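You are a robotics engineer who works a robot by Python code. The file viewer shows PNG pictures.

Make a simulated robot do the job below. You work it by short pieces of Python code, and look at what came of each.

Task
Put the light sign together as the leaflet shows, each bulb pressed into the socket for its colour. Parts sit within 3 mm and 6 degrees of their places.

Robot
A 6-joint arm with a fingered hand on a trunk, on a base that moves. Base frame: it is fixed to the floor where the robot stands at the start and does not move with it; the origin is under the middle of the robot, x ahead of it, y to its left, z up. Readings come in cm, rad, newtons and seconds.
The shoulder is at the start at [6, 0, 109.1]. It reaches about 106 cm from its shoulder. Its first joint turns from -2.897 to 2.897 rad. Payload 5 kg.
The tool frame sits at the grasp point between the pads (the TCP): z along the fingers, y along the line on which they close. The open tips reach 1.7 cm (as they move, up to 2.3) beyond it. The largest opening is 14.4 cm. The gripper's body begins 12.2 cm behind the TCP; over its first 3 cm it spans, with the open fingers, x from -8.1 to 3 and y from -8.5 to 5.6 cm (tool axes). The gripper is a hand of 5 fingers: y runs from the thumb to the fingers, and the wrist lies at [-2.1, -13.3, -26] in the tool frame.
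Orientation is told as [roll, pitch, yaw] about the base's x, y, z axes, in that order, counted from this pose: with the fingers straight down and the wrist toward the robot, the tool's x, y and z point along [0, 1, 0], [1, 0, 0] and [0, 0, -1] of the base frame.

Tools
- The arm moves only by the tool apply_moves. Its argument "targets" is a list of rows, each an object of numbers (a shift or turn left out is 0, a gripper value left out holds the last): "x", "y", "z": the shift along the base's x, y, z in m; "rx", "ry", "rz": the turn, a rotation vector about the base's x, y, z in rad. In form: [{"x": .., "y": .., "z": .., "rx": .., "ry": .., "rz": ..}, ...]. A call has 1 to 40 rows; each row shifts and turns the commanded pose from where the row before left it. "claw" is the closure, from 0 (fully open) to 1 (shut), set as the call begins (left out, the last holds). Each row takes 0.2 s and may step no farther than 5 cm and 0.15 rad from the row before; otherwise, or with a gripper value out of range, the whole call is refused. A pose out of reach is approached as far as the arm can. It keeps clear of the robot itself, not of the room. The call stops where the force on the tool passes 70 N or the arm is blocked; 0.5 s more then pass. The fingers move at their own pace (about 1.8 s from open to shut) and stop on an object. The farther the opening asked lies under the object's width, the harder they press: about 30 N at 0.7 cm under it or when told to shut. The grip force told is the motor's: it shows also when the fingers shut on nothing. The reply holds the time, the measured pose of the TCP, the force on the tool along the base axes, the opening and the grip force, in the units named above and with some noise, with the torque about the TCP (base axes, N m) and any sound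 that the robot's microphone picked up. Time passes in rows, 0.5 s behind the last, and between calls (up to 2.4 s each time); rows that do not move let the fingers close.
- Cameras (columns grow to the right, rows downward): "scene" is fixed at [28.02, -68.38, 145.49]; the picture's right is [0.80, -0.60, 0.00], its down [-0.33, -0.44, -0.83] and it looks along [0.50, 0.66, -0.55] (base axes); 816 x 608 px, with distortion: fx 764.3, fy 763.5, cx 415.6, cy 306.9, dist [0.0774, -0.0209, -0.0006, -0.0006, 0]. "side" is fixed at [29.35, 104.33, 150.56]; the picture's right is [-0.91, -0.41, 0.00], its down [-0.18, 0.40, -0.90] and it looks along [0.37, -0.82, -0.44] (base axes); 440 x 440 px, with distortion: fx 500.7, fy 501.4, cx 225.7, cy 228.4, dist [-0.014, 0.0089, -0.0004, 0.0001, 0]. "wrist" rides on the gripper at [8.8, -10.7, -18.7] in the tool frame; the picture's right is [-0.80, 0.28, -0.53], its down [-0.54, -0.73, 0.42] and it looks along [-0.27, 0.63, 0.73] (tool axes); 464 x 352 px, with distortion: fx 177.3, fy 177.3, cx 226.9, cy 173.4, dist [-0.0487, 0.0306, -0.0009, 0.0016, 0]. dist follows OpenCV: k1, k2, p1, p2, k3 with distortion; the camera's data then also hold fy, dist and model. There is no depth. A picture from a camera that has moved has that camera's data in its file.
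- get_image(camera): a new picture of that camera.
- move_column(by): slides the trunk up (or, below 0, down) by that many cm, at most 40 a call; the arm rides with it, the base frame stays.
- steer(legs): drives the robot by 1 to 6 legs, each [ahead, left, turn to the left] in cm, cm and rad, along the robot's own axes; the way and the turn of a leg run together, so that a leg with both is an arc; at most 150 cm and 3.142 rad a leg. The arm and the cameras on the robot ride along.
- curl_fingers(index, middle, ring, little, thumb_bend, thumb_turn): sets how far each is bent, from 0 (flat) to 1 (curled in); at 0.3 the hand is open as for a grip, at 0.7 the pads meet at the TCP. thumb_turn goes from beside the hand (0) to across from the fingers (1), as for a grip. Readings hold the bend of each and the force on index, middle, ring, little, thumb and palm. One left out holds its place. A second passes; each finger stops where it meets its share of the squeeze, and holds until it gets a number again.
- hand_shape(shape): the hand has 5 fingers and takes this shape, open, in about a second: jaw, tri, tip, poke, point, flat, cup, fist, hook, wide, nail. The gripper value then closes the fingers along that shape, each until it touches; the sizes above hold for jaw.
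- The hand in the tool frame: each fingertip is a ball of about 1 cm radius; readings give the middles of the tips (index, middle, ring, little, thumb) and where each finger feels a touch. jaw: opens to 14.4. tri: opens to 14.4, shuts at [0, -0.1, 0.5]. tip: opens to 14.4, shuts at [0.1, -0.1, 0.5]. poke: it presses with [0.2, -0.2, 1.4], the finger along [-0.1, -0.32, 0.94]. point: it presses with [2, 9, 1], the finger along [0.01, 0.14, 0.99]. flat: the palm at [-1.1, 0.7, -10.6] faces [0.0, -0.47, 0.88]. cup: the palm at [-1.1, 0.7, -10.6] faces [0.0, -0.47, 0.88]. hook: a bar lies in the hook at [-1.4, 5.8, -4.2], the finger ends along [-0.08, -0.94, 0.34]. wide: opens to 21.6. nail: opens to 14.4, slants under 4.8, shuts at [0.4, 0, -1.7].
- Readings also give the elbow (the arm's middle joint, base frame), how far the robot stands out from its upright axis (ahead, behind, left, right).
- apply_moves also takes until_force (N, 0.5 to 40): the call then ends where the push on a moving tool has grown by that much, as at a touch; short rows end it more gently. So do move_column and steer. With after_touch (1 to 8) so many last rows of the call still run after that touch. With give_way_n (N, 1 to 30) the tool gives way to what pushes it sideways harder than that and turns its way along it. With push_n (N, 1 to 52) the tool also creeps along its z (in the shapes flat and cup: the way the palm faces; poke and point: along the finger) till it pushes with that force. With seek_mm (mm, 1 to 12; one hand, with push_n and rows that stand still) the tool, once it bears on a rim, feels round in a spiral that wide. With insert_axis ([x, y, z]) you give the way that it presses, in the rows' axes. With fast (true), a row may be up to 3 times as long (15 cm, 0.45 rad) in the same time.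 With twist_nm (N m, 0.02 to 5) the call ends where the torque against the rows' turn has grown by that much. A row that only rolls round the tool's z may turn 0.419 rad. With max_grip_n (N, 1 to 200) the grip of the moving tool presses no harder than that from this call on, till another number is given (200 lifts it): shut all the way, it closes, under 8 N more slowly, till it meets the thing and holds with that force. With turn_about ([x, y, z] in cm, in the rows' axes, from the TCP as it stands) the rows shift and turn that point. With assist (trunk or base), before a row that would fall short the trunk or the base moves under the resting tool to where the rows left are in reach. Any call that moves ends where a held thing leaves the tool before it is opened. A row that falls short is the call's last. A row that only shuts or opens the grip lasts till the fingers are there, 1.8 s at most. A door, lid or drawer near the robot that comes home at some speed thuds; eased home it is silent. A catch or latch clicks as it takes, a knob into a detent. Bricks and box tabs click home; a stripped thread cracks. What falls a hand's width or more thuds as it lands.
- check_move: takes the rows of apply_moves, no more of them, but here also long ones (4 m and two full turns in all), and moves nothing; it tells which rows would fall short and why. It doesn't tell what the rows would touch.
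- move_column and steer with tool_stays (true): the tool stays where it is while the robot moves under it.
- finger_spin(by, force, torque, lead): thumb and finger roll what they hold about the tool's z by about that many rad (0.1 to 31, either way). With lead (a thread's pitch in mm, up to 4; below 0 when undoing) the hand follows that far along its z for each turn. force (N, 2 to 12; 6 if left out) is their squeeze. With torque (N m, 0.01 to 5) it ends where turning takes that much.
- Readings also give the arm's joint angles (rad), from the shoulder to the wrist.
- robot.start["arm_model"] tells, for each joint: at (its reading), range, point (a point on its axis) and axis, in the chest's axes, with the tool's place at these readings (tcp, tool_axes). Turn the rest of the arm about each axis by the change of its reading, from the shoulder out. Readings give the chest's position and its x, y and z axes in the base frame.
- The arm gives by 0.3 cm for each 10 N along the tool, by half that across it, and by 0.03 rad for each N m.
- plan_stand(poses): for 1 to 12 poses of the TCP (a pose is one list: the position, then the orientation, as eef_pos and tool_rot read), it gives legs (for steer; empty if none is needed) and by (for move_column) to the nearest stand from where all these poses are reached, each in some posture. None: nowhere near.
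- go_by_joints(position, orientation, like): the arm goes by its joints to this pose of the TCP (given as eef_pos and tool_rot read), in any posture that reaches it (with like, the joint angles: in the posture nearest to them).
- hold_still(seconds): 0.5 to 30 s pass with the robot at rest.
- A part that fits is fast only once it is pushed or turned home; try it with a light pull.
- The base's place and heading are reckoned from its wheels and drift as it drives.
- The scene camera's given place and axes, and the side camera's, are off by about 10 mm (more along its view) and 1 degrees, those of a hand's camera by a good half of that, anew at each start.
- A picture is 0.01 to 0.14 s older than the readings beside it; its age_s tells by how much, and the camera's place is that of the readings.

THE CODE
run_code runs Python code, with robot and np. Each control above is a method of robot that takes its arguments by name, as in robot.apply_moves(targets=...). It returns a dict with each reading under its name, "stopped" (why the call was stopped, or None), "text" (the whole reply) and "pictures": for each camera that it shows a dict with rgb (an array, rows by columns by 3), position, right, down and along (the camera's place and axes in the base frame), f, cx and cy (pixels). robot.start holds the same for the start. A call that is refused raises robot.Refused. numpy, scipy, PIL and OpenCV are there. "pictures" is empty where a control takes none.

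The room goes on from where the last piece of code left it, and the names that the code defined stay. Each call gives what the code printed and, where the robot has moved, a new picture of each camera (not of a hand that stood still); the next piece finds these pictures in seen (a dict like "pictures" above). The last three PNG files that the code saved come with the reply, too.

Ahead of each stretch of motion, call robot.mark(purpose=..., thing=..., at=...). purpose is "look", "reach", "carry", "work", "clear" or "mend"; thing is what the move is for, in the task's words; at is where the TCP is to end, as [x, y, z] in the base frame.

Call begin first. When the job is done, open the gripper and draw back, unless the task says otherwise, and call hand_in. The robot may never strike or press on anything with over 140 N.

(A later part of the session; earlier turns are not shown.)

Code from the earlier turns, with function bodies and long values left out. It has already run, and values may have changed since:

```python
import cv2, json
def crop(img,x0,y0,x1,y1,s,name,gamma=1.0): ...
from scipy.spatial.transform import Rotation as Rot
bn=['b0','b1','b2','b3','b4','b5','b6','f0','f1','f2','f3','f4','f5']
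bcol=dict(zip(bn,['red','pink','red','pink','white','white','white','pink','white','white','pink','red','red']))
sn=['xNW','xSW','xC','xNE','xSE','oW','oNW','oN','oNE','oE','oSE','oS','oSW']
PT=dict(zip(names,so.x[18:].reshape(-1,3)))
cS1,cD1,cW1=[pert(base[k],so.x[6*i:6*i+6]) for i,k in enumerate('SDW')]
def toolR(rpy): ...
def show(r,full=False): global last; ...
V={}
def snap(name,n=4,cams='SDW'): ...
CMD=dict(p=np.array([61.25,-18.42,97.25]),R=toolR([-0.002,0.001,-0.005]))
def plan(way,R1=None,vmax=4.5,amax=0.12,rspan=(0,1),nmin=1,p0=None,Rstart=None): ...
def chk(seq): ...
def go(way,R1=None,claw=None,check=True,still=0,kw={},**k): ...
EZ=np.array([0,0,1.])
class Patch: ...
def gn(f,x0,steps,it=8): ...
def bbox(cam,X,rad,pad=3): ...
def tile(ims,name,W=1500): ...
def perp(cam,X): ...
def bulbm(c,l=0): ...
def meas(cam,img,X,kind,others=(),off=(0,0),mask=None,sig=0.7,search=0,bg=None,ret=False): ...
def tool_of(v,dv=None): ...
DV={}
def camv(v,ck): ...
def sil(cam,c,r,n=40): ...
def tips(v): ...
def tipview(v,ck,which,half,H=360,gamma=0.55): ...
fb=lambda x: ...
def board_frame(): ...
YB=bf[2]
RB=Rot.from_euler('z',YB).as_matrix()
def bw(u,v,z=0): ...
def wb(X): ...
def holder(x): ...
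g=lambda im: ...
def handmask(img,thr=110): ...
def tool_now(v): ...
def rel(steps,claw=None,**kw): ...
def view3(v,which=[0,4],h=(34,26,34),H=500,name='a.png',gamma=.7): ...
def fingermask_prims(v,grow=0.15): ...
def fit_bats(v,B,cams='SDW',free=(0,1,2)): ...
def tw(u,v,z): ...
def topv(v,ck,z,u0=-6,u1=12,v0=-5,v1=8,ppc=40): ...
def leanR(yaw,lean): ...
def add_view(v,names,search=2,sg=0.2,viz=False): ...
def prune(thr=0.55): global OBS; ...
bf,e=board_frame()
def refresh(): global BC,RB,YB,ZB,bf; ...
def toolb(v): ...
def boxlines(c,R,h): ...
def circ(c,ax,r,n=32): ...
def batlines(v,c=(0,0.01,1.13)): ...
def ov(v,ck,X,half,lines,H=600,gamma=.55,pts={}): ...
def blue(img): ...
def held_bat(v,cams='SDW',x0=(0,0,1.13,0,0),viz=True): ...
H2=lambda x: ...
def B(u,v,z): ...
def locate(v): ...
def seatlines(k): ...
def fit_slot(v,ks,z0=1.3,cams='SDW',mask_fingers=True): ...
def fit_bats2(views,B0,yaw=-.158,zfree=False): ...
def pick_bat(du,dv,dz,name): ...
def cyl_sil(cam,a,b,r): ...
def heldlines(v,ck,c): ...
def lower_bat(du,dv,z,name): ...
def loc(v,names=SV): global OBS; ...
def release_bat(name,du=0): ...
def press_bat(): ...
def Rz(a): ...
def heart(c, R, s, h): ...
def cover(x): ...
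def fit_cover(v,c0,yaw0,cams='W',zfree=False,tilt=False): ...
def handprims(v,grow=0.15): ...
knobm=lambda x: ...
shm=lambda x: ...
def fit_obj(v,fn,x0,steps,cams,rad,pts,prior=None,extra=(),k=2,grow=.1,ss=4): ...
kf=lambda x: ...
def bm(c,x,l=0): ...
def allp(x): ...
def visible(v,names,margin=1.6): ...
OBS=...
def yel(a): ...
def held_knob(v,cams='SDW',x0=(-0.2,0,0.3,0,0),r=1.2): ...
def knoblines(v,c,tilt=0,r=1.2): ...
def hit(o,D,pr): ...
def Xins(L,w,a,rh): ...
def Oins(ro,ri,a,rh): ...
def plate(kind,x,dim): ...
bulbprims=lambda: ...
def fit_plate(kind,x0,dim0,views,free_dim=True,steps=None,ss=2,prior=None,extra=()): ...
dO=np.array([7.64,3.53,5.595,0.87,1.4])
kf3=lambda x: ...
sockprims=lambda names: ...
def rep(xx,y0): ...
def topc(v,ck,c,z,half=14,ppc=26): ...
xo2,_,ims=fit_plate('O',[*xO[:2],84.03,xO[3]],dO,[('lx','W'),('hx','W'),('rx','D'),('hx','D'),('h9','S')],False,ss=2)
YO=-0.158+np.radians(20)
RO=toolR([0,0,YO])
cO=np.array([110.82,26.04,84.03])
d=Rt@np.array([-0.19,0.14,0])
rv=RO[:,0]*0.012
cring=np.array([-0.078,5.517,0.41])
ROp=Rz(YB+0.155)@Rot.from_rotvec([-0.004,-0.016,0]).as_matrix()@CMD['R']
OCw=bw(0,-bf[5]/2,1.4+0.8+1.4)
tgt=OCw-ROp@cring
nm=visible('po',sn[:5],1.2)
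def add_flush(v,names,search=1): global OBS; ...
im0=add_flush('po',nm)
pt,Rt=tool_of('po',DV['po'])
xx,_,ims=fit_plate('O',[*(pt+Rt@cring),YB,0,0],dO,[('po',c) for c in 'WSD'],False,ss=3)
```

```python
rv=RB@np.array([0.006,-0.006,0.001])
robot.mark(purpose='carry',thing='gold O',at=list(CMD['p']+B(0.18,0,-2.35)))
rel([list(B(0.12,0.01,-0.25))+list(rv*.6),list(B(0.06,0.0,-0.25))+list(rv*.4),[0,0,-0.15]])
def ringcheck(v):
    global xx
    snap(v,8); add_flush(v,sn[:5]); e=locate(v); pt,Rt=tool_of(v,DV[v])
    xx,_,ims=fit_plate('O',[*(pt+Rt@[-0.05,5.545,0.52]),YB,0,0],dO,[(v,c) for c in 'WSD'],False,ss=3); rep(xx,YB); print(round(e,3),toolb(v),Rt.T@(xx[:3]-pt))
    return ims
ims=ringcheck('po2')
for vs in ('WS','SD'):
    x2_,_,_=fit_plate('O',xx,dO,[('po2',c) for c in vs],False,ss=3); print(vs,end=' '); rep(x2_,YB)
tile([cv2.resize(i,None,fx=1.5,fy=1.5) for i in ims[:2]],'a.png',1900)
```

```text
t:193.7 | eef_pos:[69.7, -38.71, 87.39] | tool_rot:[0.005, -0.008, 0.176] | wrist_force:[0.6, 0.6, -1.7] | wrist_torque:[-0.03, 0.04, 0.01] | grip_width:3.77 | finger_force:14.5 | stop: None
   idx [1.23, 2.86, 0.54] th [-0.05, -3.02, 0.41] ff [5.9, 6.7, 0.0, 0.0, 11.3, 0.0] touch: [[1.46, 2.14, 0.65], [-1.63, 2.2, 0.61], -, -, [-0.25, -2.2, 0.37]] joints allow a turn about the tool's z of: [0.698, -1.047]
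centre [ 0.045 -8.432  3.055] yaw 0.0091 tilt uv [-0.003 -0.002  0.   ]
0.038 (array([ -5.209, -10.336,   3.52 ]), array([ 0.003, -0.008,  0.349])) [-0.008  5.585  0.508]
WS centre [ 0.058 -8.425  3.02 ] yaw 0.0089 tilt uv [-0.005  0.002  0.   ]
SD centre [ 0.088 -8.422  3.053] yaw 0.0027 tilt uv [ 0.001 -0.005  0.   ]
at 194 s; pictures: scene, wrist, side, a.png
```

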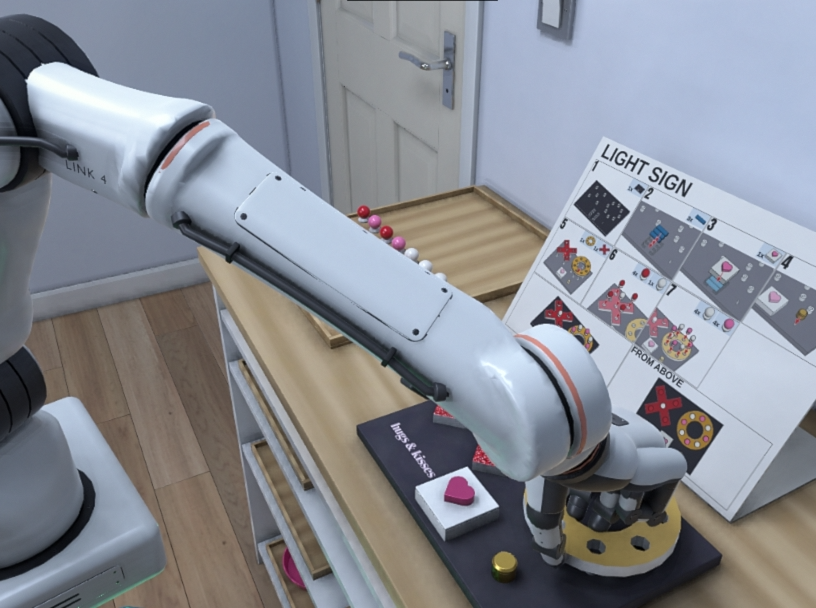

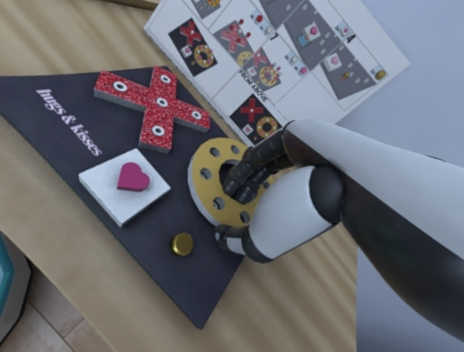

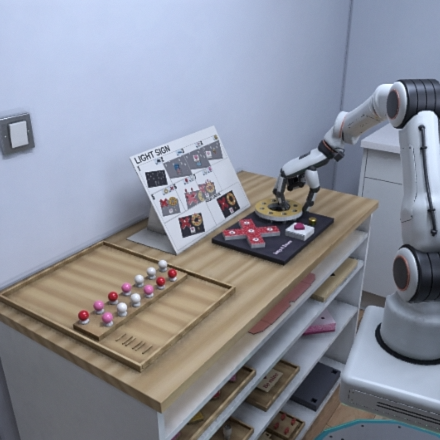

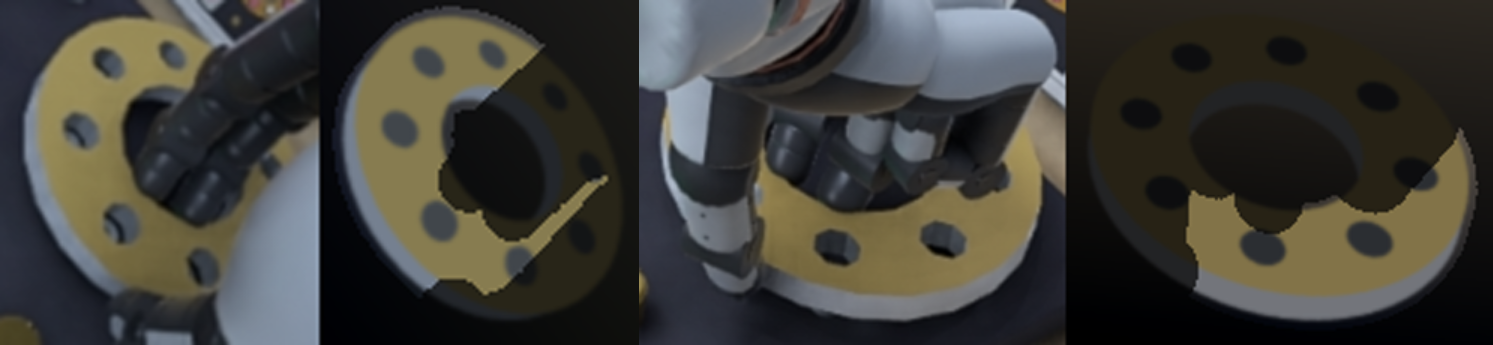

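```python
rel([list(B(-0.05,-0.04,-0.05))+[0,0,-0.005],[0,0,-0.05]]+[[0,0,-0.12]]*14,until_force=3.0)
ims=ringcheck('po3')
tile([cv2.resize(i,None,fx=1.5,fy=1.5) for i in ims[:2]],'a.png',1900)
```

```text
t:195.6 | eef_pos:[69.68, -38.66, 87.01] | tool_rot:[0.005, -0.01, 0.176] | wrist_force:[0.0, 0.2, -0.2] | wrist_torque:[0.01, 0.04, 0.01] | grip_width:3.77 | finger_force:14.3 | stop: stopped in row 7: the force on the tool changed by as much as was asked; the commanded pose now lies on the row's line, as far along as the tool got
   idx [1.2, 2.85, 0.62] th [-0.05, -3.07, 0.41] ff [6.0, 7.0, 0.0, 0.1, 11.7, 0.1] touch: [[1.53, 2.11, 0.57], [-1.62, 2.22, 0.57], -, -, [-0.25, -2.3, 0.35]] joints allow a turn about the tool's z of: [0.698, -1.047] stopped in row 7: the force on the tool changed by as much as was asked; the commanded pose now lies on the row's line, as far along as the tool got
centre [-0.036 -8.369  2.693] yaw 0.0061 tilt uv [ 0.003 -0.011  0.   ]
0.046 (array([ -5.297, -10.261,   3.106]), array([ 0.004, -0.008,  0.348])) [-0.017  5.587  0.46 ]
at 196 s; pictures: scene, wrist, side, a.png
```

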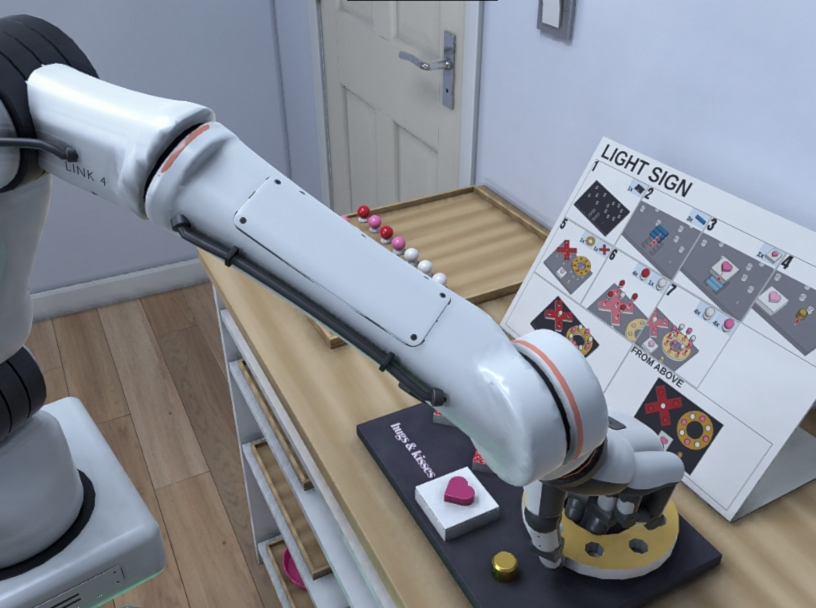

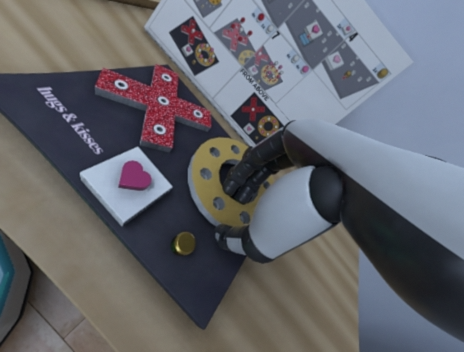

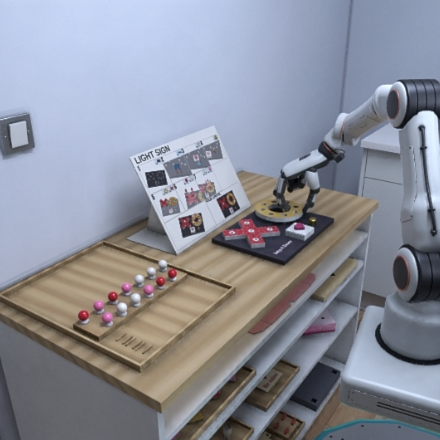

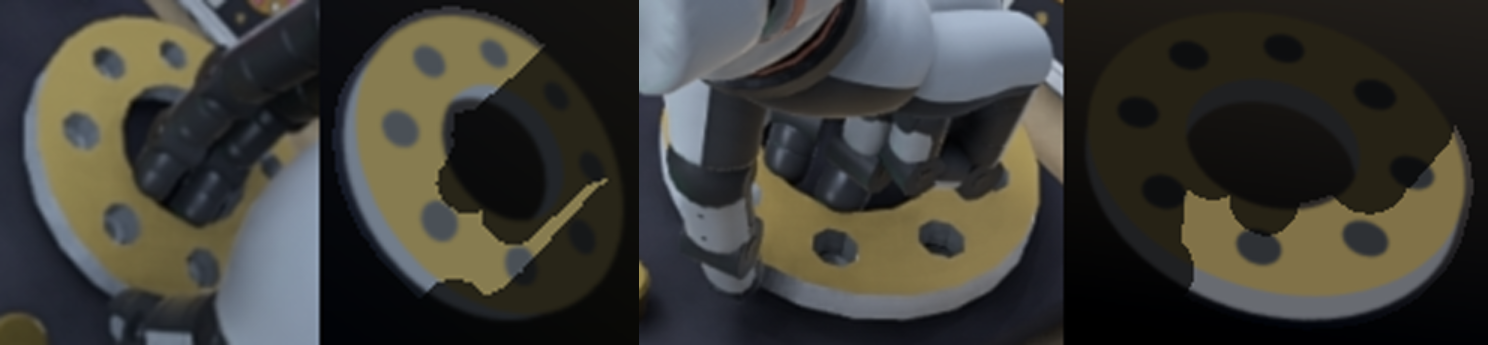

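```python
rel([list(B(0.03,-0.12,0.04))+[0,0,-0.004],[0,0,0],[0,0,0]]+[[0,0,-0.11]]*13,until_force=3.5)
ims=ringcheck('po4')
tile([cv2.resize(i,None,fx=1.5,fy=1.5) for i in ims[:2]],'a.png',1900)
```

```text
t:199.1 | eef_pos:[69.66, -38.74, 85.65] | tool_rot:[0.002, -0.013, 0.169] | wrist_force:[0.4, 0.3, 0.7] | wrist_torque:[0.01, 0.03, 0.01] | grip_width:3.92 | finger_force:14.3 | stop: None
   idx [1.1, 2.86, 0.68] th [-0.05, -3.07, 0.41] ff [6.5, 7.1, 0.0, 0.0, 12.5, 0.0] touch: [[1.44, 2.16, 0.68], [-1.57, 2.27, 0.51], -, -, [-0.14, -2.31, 0.51]] joints allow a turn about the tool's z of: [0.698, -1.047]
centre [ 0.092 -8.507  1.326] yaw -0.0028 tilt uv [-0.003 -0.014  0.   ]
0.03 (array([ -5.257, -10.381,   1.78 ]), array([-0.   , -0.012,  0.339])) [-0.013  5.662  0.523]
at 199 s; pictures: scene, wrist, side, a.png
```

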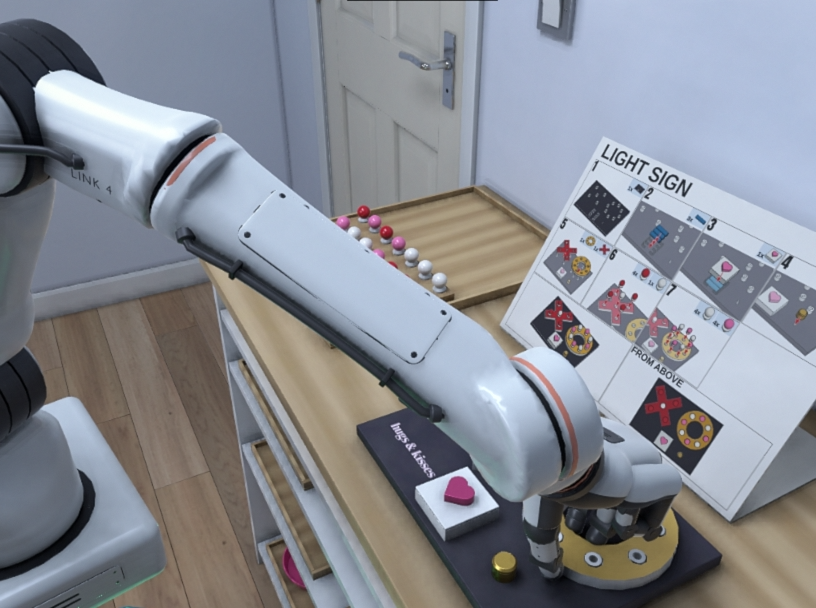

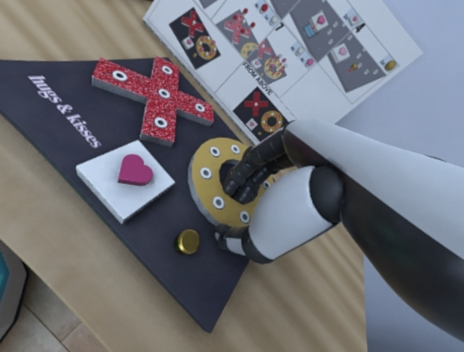

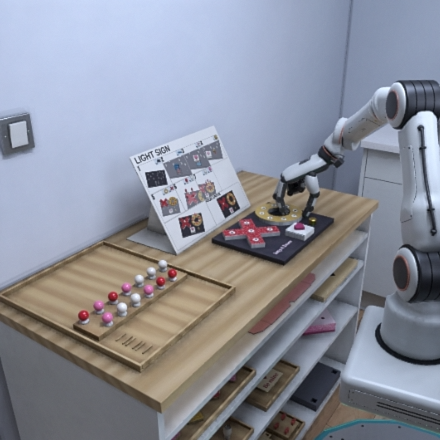

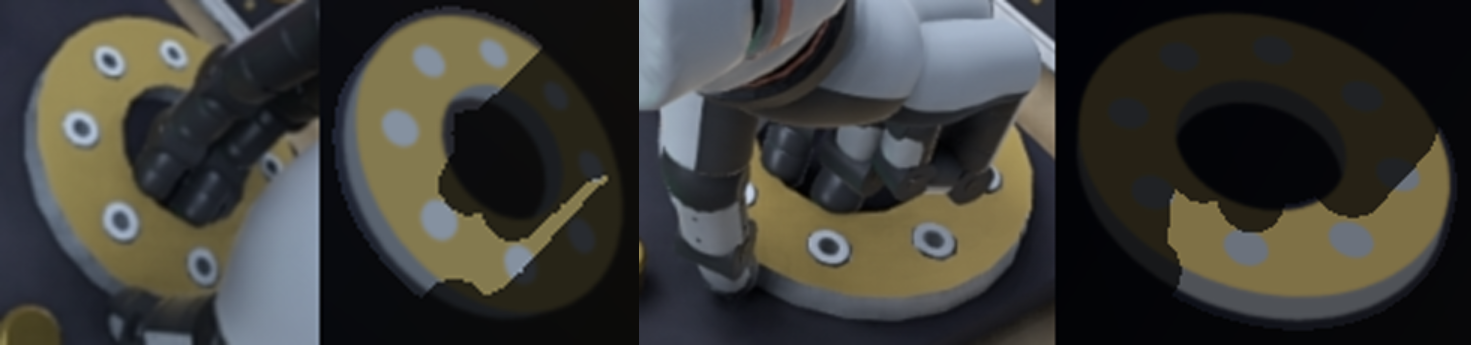

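```python
import inspect
print(CMD['p'], last['text'][:1500])
for n in sn: print(n, np.round(PT[n],2), np.round(wb(PT[n]),2))
for n in bcol: print(n,bcol[n],np.round(PT[n],2))
```

```text
[ 69.689 -38.783  85.62 ] t: 199.1
eef_pos: [69.66, -38.74, 85.65]
tool_rot: [0.002, -0.013, 0.169]
wrist_force: [0.4, 0.3, 0.7]
wrist_torque: [0.01, 0.03, 0.01]
grip_width: 3.92
finger_force: 14.3
shape: tri
bend: [0.59, 0.6, 1.0, 1.0, 0.58, 1.0]
finger forces: [6.5, 7.1, 0.0, 0.0, 12.5, 0.0]
fingertips: [[1.1, 2.86, 0.68], [-1.25, 2.84, 0.47], [-3.57, -0.57, -9.26], [-5.23, -0.74, -9.98], [-0.05, -3.07, 0.41]]
touch: [[1.44, 2.16, 0.68], [-1.57, 2.27, 0.51], -, -, [-0.14, -2.31, 0.51]]
joint angles: [1.033, 0.415, 0.0, 1.66, 0.468, 1.126, -1.937]
elbow: [36.95, -10.28, 128.04]
joints allow a turn about the tool's z of: [0.698, -1.047]
trunk travel left (down, up): [-38.1, 20.9]
robot x, y, heading: [21.98, 5.0, -0.004]
stands out: [56.2, 31.9, 31.9, 53.5]
chest position: [22.19, 4.77, 97.12]
chest axes: [[1.0, -0.0042, -0.0006], [0.0042, 1.0, 0.0009], [0.0006, -0.0009, 1.0]]
xNW [ 82.7  -17.76  85.36] [ 4.1  12.61  1.4 ]
xSW [ 74.63 -16.34  85.36] [-4.1  12.62  1.4 ]
xC [ 77.96 -21.09  85.36] [-0.    8.51  1.4 ]
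xNE [ 81.3  -25.84  85.36] [4.1 4.4 1.4]
xSE [ 73.23 -24.44  85.36] [-4.1   4.4   1.39]
oW [ 76.02 -32.34  85.36] [ 0.   -2.91  1.4 ]
oNW [ 79.63 -34.63  85.36] [ 3.96 -4.55  1.39]
oN [ 80.57 -38.82  85.36] [ 5.6  -8.52  1.39]
oNE [ 78.28 -42.44  85.36] [  3.96 -12.47   1.4 ]
oE [ 74.1  -43.38  85.35] [  0.   -14.11   1.39]
oSE [ 70.48 -41.09  85.36] [ -3.96 -12.47   1.39]
oS [ 69.54 -36.9   85.36] [-5.6  -8.51  1.4 ]
oSW [ 71.84 -33.28  85.36] [-3.95 -4.54  1.4 ]
b0 red [95.51 34.39 85.72]
b1 pink [94.94 30.07 85.7 ]
b2 red [94.08 25.5  85.71]
b3 pink [93.35 21.05 85.7 ]
b4 white [92.63 16.63 85.71]
b5 white [91.95 12.17 85.71]
b6 white [91.25  7.71 85.72]
f0 pink [90.36 32.99 85.7 ]
f1 white [89.5  28.52 85.71]
f2 white [88.79 24.06 85.71]
f3 pink [88.08 19.64 85.71]
f4 red [87.37 15.18 85.72]
f5 red [86.66 10.76 85.71]
at 199 s; pictures: none, as the robot has not moved
```

```python
snap('c0',4)
from PIL import Image
for ck in 'SDW':
    print(ck, type(V['c0'][ck]), V['c0'][ck].keys() if isinstance(V['c0'][ck],dict) else V['c0'][ck].shape)
import dis
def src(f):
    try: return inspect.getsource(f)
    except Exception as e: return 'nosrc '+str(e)
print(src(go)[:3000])
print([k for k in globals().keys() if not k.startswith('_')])
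```

```text
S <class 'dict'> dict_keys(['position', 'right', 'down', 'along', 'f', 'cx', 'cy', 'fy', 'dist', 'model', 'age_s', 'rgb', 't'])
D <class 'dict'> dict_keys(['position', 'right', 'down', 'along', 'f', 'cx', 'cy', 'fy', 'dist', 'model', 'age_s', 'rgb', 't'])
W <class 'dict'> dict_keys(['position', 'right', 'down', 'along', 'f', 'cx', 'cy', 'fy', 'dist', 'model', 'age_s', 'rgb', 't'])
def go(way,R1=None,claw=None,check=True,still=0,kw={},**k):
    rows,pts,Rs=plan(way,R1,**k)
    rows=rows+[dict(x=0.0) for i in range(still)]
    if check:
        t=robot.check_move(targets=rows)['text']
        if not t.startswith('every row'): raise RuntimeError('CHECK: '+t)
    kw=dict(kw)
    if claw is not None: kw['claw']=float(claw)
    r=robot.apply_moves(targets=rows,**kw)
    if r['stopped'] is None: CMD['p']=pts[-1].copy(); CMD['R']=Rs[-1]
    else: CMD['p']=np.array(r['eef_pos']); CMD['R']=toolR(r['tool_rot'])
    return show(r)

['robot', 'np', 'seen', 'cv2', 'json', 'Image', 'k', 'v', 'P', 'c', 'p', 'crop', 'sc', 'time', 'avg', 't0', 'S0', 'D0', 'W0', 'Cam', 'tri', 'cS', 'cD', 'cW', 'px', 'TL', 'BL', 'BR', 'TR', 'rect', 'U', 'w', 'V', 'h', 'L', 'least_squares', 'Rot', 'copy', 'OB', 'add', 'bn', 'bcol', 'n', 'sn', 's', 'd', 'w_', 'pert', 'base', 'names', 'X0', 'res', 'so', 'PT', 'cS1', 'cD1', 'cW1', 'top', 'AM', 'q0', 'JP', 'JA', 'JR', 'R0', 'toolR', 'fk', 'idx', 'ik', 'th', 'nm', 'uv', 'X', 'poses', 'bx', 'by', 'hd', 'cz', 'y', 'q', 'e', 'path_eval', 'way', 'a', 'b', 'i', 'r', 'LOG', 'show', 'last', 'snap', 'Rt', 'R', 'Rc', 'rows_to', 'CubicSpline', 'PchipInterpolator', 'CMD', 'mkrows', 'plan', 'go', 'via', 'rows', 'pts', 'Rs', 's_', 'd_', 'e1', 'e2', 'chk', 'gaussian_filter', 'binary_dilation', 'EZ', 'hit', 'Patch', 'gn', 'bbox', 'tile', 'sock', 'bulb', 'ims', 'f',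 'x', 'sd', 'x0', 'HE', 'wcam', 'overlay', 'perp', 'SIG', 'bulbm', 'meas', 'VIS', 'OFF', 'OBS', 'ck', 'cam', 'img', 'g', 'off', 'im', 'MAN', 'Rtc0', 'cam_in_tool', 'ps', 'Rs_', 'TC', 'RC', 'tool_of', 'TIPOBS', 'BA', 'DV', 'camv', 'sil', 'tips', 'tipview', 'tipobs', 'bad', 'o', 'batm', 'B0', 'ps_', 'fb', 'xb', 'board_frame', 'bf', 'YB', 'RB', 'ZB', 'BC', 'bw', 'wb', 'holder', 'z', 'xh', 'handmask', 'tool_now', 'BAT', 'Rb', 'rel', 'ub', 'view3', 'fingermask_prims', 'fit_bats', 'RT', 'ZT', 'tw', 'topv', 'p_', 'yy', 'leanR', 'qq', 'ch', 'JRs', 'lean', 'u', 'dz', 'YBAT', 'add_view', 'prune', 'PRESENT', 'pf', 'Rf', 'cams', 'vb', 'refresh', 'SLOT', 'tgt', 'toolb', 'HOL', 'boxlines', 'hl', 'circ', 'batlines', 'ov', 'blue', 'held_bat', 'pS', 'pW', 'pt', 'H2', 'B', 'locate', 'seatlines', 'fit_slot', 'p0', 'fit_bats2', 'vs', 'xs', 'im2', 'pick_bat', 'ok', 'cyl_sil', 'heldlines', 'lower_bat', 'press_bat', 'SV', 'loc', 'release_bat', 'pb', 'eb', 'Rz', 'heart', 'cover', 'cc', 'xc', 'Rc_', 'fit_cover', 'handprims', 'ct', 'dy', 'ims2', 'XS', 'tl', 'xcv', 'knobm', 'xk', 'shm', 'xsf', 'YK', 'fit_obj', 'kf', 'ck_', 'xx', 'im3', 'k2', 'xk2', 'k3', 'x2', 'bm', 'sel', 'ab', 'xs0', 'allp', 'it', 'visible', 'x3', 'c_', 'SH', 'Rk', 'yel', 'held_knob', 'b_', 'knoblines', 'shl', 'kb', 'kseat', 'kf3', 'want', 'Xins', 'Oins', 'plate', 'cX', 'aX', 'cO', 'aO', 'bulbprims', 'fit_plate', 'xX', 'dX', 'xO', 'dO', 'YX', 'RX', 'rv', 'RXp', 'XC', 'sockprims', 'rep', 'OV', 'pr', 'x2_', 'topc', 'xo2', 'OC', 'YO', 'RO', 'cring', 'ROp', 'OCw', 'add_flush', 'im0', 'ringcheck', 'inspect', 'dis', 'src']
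at 199 s; pictures: none, as the robot has not moved
```

```python
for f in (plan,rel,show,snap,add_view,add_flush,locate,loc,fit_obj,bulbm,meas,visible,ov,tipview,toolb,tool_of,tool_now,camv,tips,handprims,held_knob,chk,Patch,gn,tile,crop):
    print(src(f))
Image.fromarray(np.clip(V['c0']['S']['rgb'],0,255).astype(np.uint8)).save('a.png')
Image.fromarray(np.clip(V['c0']['D']['rgb'],0,255).astype(np.uint8)).resize((880,880)).save('b.png')
Image.fromarray(np.clip(V['c0']['W']['rgb'],0,255).astype(np.uint8)).resize((928,704)).save('c.png')
```

```text
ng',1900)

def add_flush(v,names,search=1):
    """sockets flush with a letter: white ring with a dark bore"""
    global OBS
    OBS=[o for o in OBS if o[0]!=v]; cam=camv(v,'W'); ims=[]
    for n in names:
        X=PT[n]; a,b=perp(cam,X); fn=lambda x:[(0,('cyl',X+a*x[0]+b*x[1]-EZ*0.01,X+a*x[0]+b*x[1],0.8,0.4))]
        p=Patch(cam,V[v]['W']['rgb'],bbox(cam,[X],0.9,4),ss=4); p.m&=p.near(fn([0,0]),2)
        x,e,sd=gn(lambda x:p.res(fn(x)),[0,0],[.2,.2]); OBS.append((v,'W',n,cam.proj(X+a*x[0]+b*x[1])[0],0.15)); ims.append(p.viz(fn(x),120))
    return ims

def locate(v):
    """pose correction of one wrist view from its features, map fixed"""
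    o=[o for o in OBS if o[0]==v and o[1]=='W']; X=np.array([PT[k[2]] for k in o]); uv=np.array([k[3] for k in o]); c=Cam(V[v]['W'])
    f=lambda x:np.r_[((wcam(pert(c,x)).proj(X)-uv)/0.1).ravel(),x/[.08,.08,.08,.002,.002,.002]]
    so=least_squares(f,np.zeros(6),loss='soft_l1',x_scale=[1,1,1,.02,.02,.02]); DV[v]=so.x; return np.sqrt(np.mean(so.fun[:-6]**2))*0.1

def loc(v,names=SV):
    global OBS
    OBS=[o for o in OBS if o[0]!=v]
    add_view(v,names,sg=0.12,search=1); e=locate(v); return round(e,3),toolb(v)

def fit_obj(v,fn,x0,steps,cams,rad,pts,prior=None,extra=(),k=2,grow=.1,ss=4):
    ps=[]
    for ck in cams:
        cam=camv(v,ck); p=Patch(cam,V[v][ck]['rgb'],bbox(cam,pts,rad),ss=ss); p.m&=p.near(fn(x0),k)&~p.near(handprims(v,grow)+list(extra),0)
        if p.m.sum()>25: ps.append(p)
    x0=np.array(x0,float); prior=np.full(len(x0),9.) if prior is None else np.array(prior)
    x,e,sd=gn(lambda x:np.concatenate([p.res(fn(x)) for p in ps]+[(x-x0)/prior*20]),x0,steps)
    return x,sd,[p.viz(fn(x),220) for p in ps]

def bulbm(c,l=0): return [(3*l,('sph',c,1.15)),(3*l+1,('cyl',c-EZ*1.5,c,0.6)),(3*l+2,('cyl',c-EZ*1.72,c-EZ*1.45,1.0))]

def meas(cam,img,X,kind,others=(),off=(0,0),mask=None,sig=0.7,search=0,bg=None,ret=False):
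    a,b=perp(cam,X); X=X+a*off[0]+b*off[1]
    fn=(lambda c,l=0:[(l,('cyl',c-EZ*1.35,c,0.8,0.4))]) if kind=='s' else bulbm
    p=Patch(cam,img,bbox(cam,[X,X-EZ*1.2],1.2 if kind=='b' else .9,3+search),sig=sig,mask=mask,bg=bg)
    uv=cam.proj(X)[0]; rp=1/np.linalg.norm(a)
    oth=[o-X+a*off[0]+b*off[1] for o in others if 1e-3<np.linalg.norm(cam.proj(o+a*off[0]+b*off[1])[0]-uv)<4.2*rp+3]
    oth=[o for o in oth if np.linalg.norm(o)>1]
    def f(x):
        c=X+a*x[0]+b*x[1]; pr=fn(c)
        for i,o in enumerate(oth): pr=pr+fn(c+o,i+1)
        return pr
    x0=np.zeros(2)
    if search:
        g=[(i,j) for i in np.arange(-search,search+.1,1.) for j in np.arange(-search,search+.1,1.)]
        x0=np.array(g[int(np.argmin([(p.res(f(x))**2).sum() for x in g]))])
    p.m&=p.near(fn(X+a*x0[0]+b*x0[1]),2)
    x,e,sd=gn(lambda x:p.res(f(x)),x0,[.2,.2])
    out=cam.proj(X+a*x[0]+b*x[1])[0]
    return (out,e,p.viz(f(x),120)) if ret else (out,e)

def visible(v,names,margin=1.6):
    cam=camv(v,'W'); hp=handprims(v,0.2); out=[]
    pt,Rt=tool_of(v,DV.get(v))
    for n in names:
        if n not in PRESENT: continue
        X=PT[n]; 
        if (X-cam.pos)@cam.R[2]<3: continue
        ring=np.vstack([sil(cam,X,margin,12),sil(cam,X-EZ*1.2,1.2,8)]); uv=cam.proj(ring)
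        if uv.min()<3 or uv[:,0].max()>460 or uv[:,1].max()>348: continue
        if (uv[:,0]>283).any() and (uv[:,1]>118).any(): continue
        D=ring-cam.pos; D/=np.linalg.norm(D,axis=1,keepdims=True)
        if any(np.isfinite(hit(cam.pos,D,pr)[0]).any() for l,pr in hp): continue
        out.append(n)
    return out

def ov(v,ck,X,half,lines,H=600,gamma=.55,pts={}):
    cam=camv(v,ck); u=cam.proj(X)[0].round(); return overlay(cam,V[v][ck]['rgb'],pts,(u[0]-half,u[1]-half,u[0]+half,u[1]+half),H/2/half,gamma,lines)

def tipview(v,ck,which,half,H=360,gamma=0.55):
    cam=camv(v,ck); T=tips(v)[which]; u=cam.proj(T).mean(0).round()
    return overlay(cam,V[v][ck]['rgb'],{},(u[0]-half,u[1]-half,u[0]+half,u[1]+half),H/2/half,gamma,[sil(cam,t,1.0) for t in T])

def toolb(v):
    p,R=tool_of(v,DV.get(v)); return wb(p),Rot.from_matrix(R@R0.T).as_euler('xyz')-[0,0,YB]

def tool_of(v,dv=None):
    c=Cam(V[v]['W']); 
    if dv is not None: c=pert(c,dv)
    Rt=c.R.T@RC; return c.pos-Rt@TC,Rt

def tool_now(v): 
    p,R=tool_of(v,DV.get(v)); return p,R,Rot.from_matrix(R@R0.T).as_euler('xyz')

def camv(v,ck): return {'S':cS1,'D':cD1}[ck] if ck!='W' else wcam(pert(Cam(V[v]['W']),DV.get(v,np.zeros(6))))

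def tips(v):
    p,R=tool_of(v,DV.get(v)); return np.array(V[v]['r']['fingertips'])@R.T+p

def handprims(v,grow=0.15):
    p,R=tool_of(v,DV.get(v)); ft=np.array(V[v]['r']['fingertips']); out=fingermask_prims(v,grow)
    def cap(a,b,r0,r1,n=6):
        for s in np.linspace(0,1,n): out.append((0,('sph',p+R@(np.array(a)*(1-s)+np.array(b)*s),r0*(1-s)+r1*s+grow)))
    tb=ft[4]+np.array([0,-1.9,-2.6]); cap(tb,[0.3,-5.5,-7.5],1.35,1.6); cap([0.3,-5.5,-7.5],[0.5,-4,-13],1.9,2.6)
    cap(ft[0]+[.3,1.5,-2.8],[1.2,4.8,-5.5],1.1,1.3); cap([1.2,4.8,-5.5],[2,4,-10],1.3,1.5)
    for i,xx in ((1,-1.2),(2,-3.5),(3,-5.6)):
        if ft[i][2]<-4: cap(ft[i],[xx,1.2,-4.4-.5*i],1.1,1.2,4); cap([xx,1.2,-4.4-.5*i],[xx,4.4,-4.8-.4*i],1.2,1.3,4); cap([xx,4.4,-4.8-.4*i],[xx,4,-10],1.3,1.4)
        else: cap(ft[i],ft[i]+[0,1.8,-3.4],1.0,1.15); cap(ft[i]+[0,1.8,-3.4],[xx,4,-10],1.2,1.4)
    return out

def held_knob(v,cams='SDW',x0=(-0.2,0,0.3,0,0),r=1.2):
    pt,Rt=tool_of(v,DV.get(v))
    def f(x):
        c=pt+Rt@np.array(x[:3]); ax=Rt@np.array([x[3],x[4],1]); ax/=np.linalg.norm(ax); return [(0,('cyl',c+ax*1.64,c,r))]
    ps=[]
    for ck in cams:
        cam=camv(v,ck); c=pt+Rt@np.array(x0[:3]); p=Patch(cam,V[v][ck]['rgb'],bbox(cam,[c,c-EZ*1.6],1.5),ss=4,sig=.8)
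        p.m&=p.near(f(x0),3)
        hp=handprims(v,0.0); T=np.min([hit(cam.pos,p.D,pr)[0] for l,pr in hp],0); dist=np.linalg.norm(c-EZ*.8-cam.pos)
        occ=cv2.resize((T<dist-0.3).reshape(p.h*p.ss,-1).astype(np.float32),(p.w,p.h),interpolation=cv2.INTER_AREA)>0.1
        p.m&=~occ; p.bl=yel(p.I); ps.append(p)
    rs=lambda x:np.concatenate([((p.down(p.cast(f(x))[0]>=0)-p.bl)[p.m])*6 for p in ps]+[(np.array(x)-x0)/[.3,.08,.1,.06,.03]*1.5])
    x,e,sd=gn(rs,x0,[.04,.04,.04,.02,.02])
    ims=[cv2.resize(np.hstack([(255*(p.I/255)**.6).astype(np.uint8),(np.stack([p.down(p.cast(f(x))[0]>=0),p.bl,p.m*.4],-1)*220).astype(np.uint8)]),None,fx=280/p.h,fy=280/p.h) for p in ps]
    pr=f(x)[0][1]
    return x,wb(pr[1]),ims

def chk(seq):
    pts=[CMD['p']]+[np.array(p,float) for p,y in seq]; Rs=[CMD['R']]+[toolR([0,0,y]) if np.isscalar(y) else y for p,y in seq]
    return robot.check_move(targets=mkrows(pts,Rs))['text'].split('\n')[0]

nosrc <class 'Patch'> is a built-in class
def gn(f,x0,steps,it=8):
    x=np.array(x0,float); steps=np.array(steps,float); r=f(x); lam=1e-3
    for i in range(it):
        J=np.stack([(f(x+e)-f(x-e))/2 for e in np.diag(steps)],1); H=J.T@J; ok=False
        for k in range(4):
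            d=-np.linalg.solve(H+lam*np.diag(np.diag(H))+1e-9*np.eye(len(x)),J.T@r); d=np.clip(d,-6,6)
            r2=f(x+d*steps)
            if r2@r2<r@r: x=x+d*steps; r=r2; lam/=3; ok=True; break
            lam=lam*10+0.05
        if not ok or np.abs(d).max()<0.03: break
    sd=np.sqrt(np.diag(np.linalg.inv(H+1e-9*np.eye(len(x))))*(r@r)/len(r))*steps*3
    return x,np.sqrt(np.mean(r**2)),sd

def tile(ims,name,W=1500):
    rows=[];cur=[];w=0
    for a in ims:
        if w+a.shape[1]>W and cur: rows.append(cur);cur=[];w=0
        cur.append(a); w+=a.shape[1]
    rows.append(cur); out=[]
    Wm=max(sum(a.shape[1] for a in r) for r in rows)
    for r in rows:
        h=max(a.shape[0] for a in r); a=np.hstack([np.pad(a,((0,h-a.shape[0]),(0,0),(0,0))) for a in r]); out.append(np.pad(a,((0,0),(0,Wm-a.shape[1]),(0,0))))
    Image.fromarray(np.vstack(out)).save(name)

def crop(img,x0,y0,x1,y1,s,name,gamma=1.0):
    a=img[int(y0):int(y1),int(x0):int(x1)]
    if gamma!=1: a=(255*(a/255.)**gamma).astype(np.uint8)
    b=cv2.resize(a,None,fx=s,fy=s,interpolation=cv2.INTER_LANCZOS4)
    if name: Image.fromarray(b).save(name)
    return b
at 199 s; pictures: a.png, b.png, c.png
```

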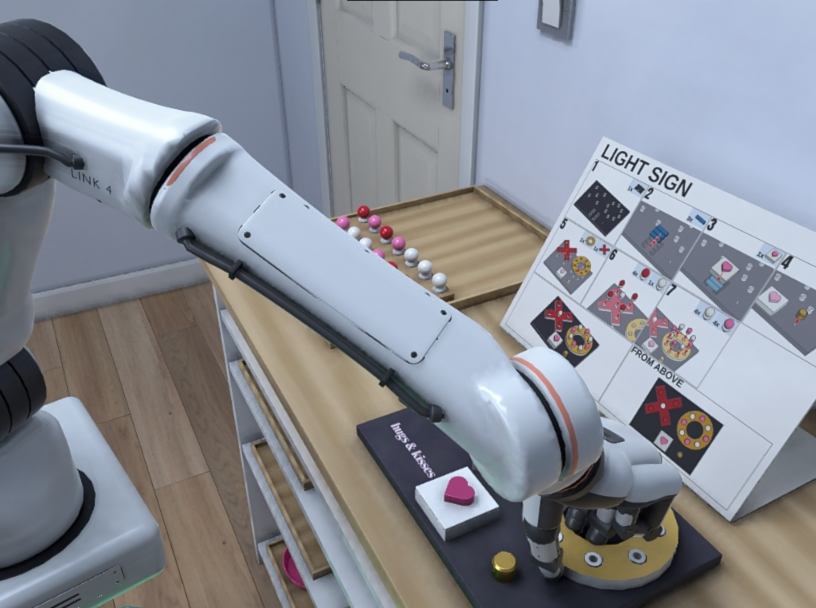

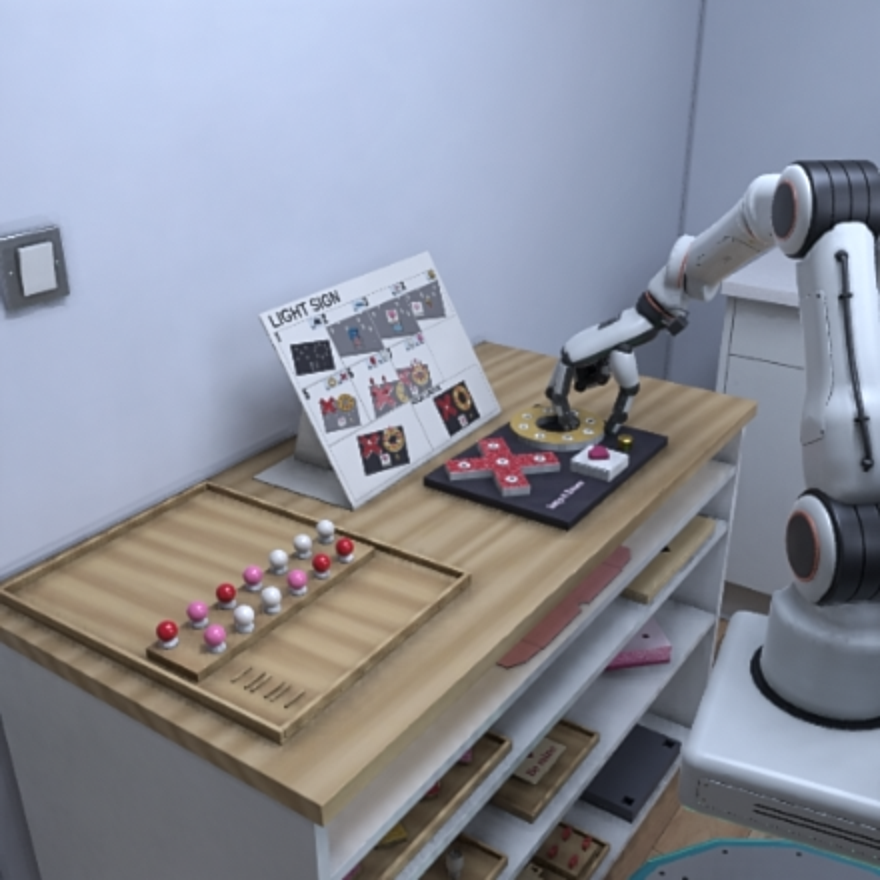

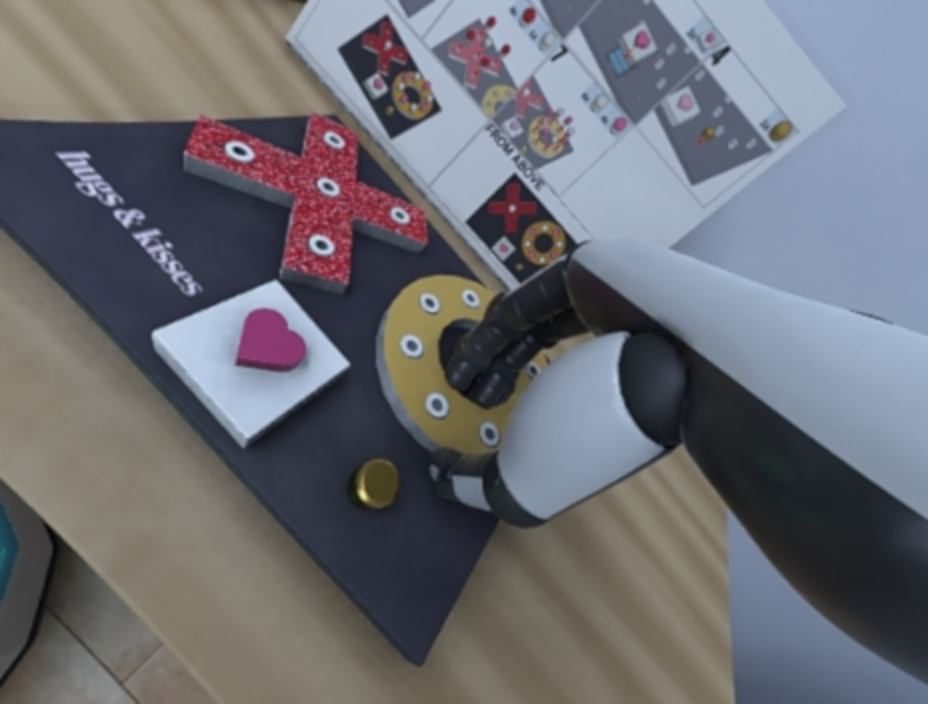

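```python
YG=YB
def gpos(c,yaw,zt=0.72,off=(-0.07,0.09)):
    R=toolR([0,0,yaw]); return c-R@np.array([off[0],off[1],zt])
tg=gpos(PT['f5'],YG); hov=tg+[0,0,3.6]
print(tg, chk([(CMD['p']+[0,0,5],0.169),((76,-20,92),0.05),((82,0,92),-0.1),(hov,YG),(tg,YG)]))
robot.mark(purpose='clear',thing='O plate',at=[float(x) for x in CMD['p']+[0,0,4.6]])
rel([[0,0,0],[0,0,0],[0,0,.6],[0,0,1.6],[0,0,2.4]],claw=1-4.7/14.4)
robot.mark(purpose='reach',thing='red bulb',at=[float(x) for x in tg])
go([(72,-31,92.5),(82,-3,93),hov+[-0.5,-1.5,1.2],hov],toolR([0,0,YG]),claw=1-2.8/14.4,kw=dict(max_grip_n=20))
snap('h_f5',4)
print(last['fingertips'])
```

```text
[86.579 10.844 86.435] every row is in reach
t:201.2 | eef_pos:[69.61, -38.71, 90.23] | tool_rot:[0.0, -0.013, 0.167] | wrist_force:[0.1, 0.0, -0.3] | wrist_torque:[-0.01, -0.01, -0.03] | grip_width:4.46 | finger_force:0.1 | stop: None
   idx [1.24, 3.35, 0.63] th [0.03, -3.49, 0.52] ff [0.0, 0.1, 0.1, 0.0, 0.0, 0.0] joints allow a turn about the tool's z of: [0.873, -1.047]
t:205.3 | eef_pos:[86.38, 10.78, 89.94] | tool_rot:[-0.004, -0.005, -0.174] | wrist_force:[0.7, 0.3, -0.1] | wrist_torque:[0.01, 0.0, 0.0] | grip_width:2.72 | finger_force:0.1 | stop: None
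   idx [1.27, 2.35, 0.62] th [-0.08, -2.44, 0.44] ff [0.1, 0.0, 0.1, 0.0, 0.0, 0.0] joints allow a turn about the tool's z of: [2.443, 0.0]
[[1.27, 2.35, 0.62], [-1.29, 2.41, 0.47], [-3.62, -1.02, -7.92], [-5.05, -1.16, -8.78], [-0.08, -2.44, 0.44]]
at 205 s; pictures: scene, wrist, side
```

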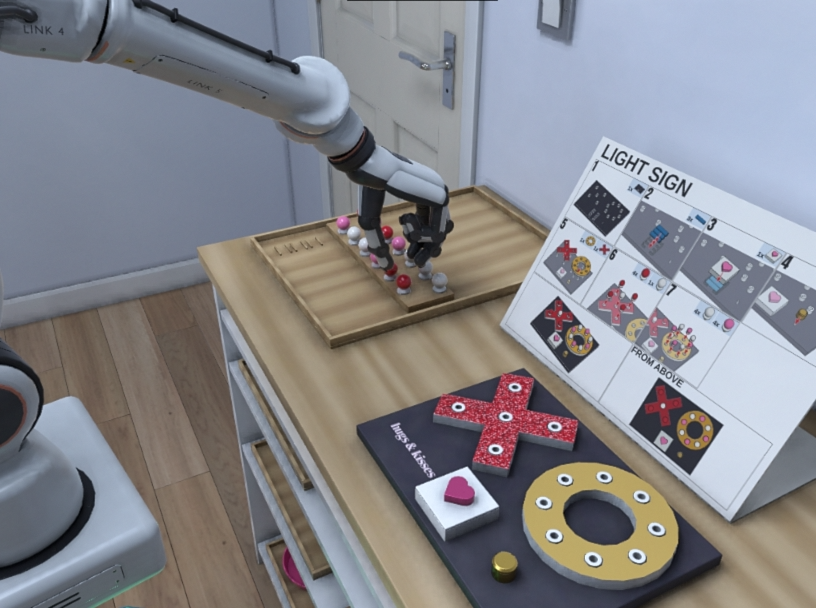

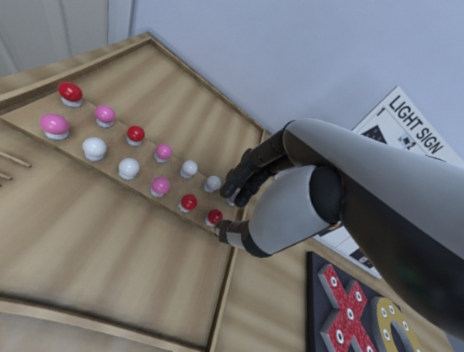

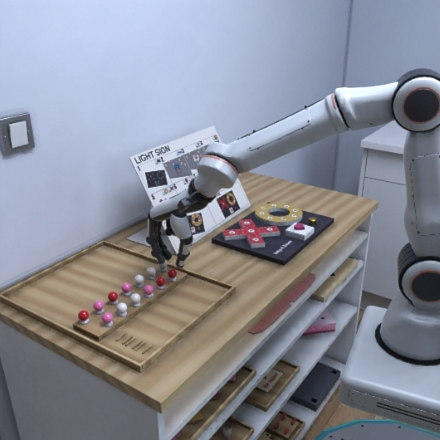

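```python
print(last['text'])
v='h_f5'
vis=visible(v,bn,1.3); print(vis)
add_view(v,[n for n in bn if n in vis],search=1,sg=0.15,viz=True); print(locate(v),DV[v].round(3))
p,R,e=tool_now(v); print(p,e,CMD['p'],last['eef_pos'])
x,sd,ims=fit_obj(v,lambda x:bulbm(np.array([x[0],x[1],85.71])),PT['f5'][:2],[.03,.03],'SW',1.8,[PT['f5']])
print(x,sd,PT['f5'])
tile(ims+[ov(v,'S',PT['f5'],50,[sil(cS1,PT['f5'],1.15)]+[sil(cS1,t,1.0) for t in tips(v)[[0,1,4]]]),ov(v,'W',PT['f5'],40,[sil(camv(v,'W'),PT['f5'],1.15)]+[sil(camv(v,'W'),t,1.0) for t in tips(v)[[0,1,4]]])],'a.png',1300)
```

```text
t: 205.3
eef_pos: [86.38, 10.78, 89.94]
tool_rot: [-0.004, -0.005, -0.174]
wrist_force: [0.7, 0.3, -0.1]
wrist_torque: [0.01, 0.0, 0.0]
grip_width: 2.72
finger_force: 0.1
shape: tri
bend: [0.61, 0.62, 0.95, 0.96, 0.62, 1.0]
finger forces: [0.1, 0.0, 0.1, 0.0, 0.0, 0.0]
fingertips: [[1.27, 2.35, 0.62], [-1.29, 2.41, 0.47], [-3.62, -1.02, -7.92], [-5.05, -1.16, -8.78], [-0.08, -2.44, 0.44]]
joint angles: [-0.143, 0.089, 0.0, 1.976, -0.56, 0.564, 0.48]
elbow: [35.09, 5.77, 132.19]
joints allow a turn about the tool's z of: [2.443, 0.0]
trunk travel left (down, up): [-38.1, 20.9]
robot x, y, heading: [21.98, 5.0, -0.004]
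stands out: [72.0, 31.9, 31.9, 31.9]
chest position: [22.26, 4.91, 97.1]
chest axes: [[1.0, -0.0041, -0.0008], [0.0041, 1.0, -0.0005], [0.0008, 0.0005, 1.0]]
['b0', 'b1', 'b2', 'b3', 'b4', 'f0', 'f1', 'f2', 'f3', 'f4']
0.4446174530014954 [ 0.025 -0.141  0.021  0.001 -0.001 -0.002]
[86.363 10.81  90.035] [-0.004 -0.005 -0.177] [86.579 10.844 90.035] [86.38, 10.78, 89.94]
[86.66  10.755] [0.013 0.013] [86.656 10.76  85.715]
at 205 s; pictures: b.png, a.png
```

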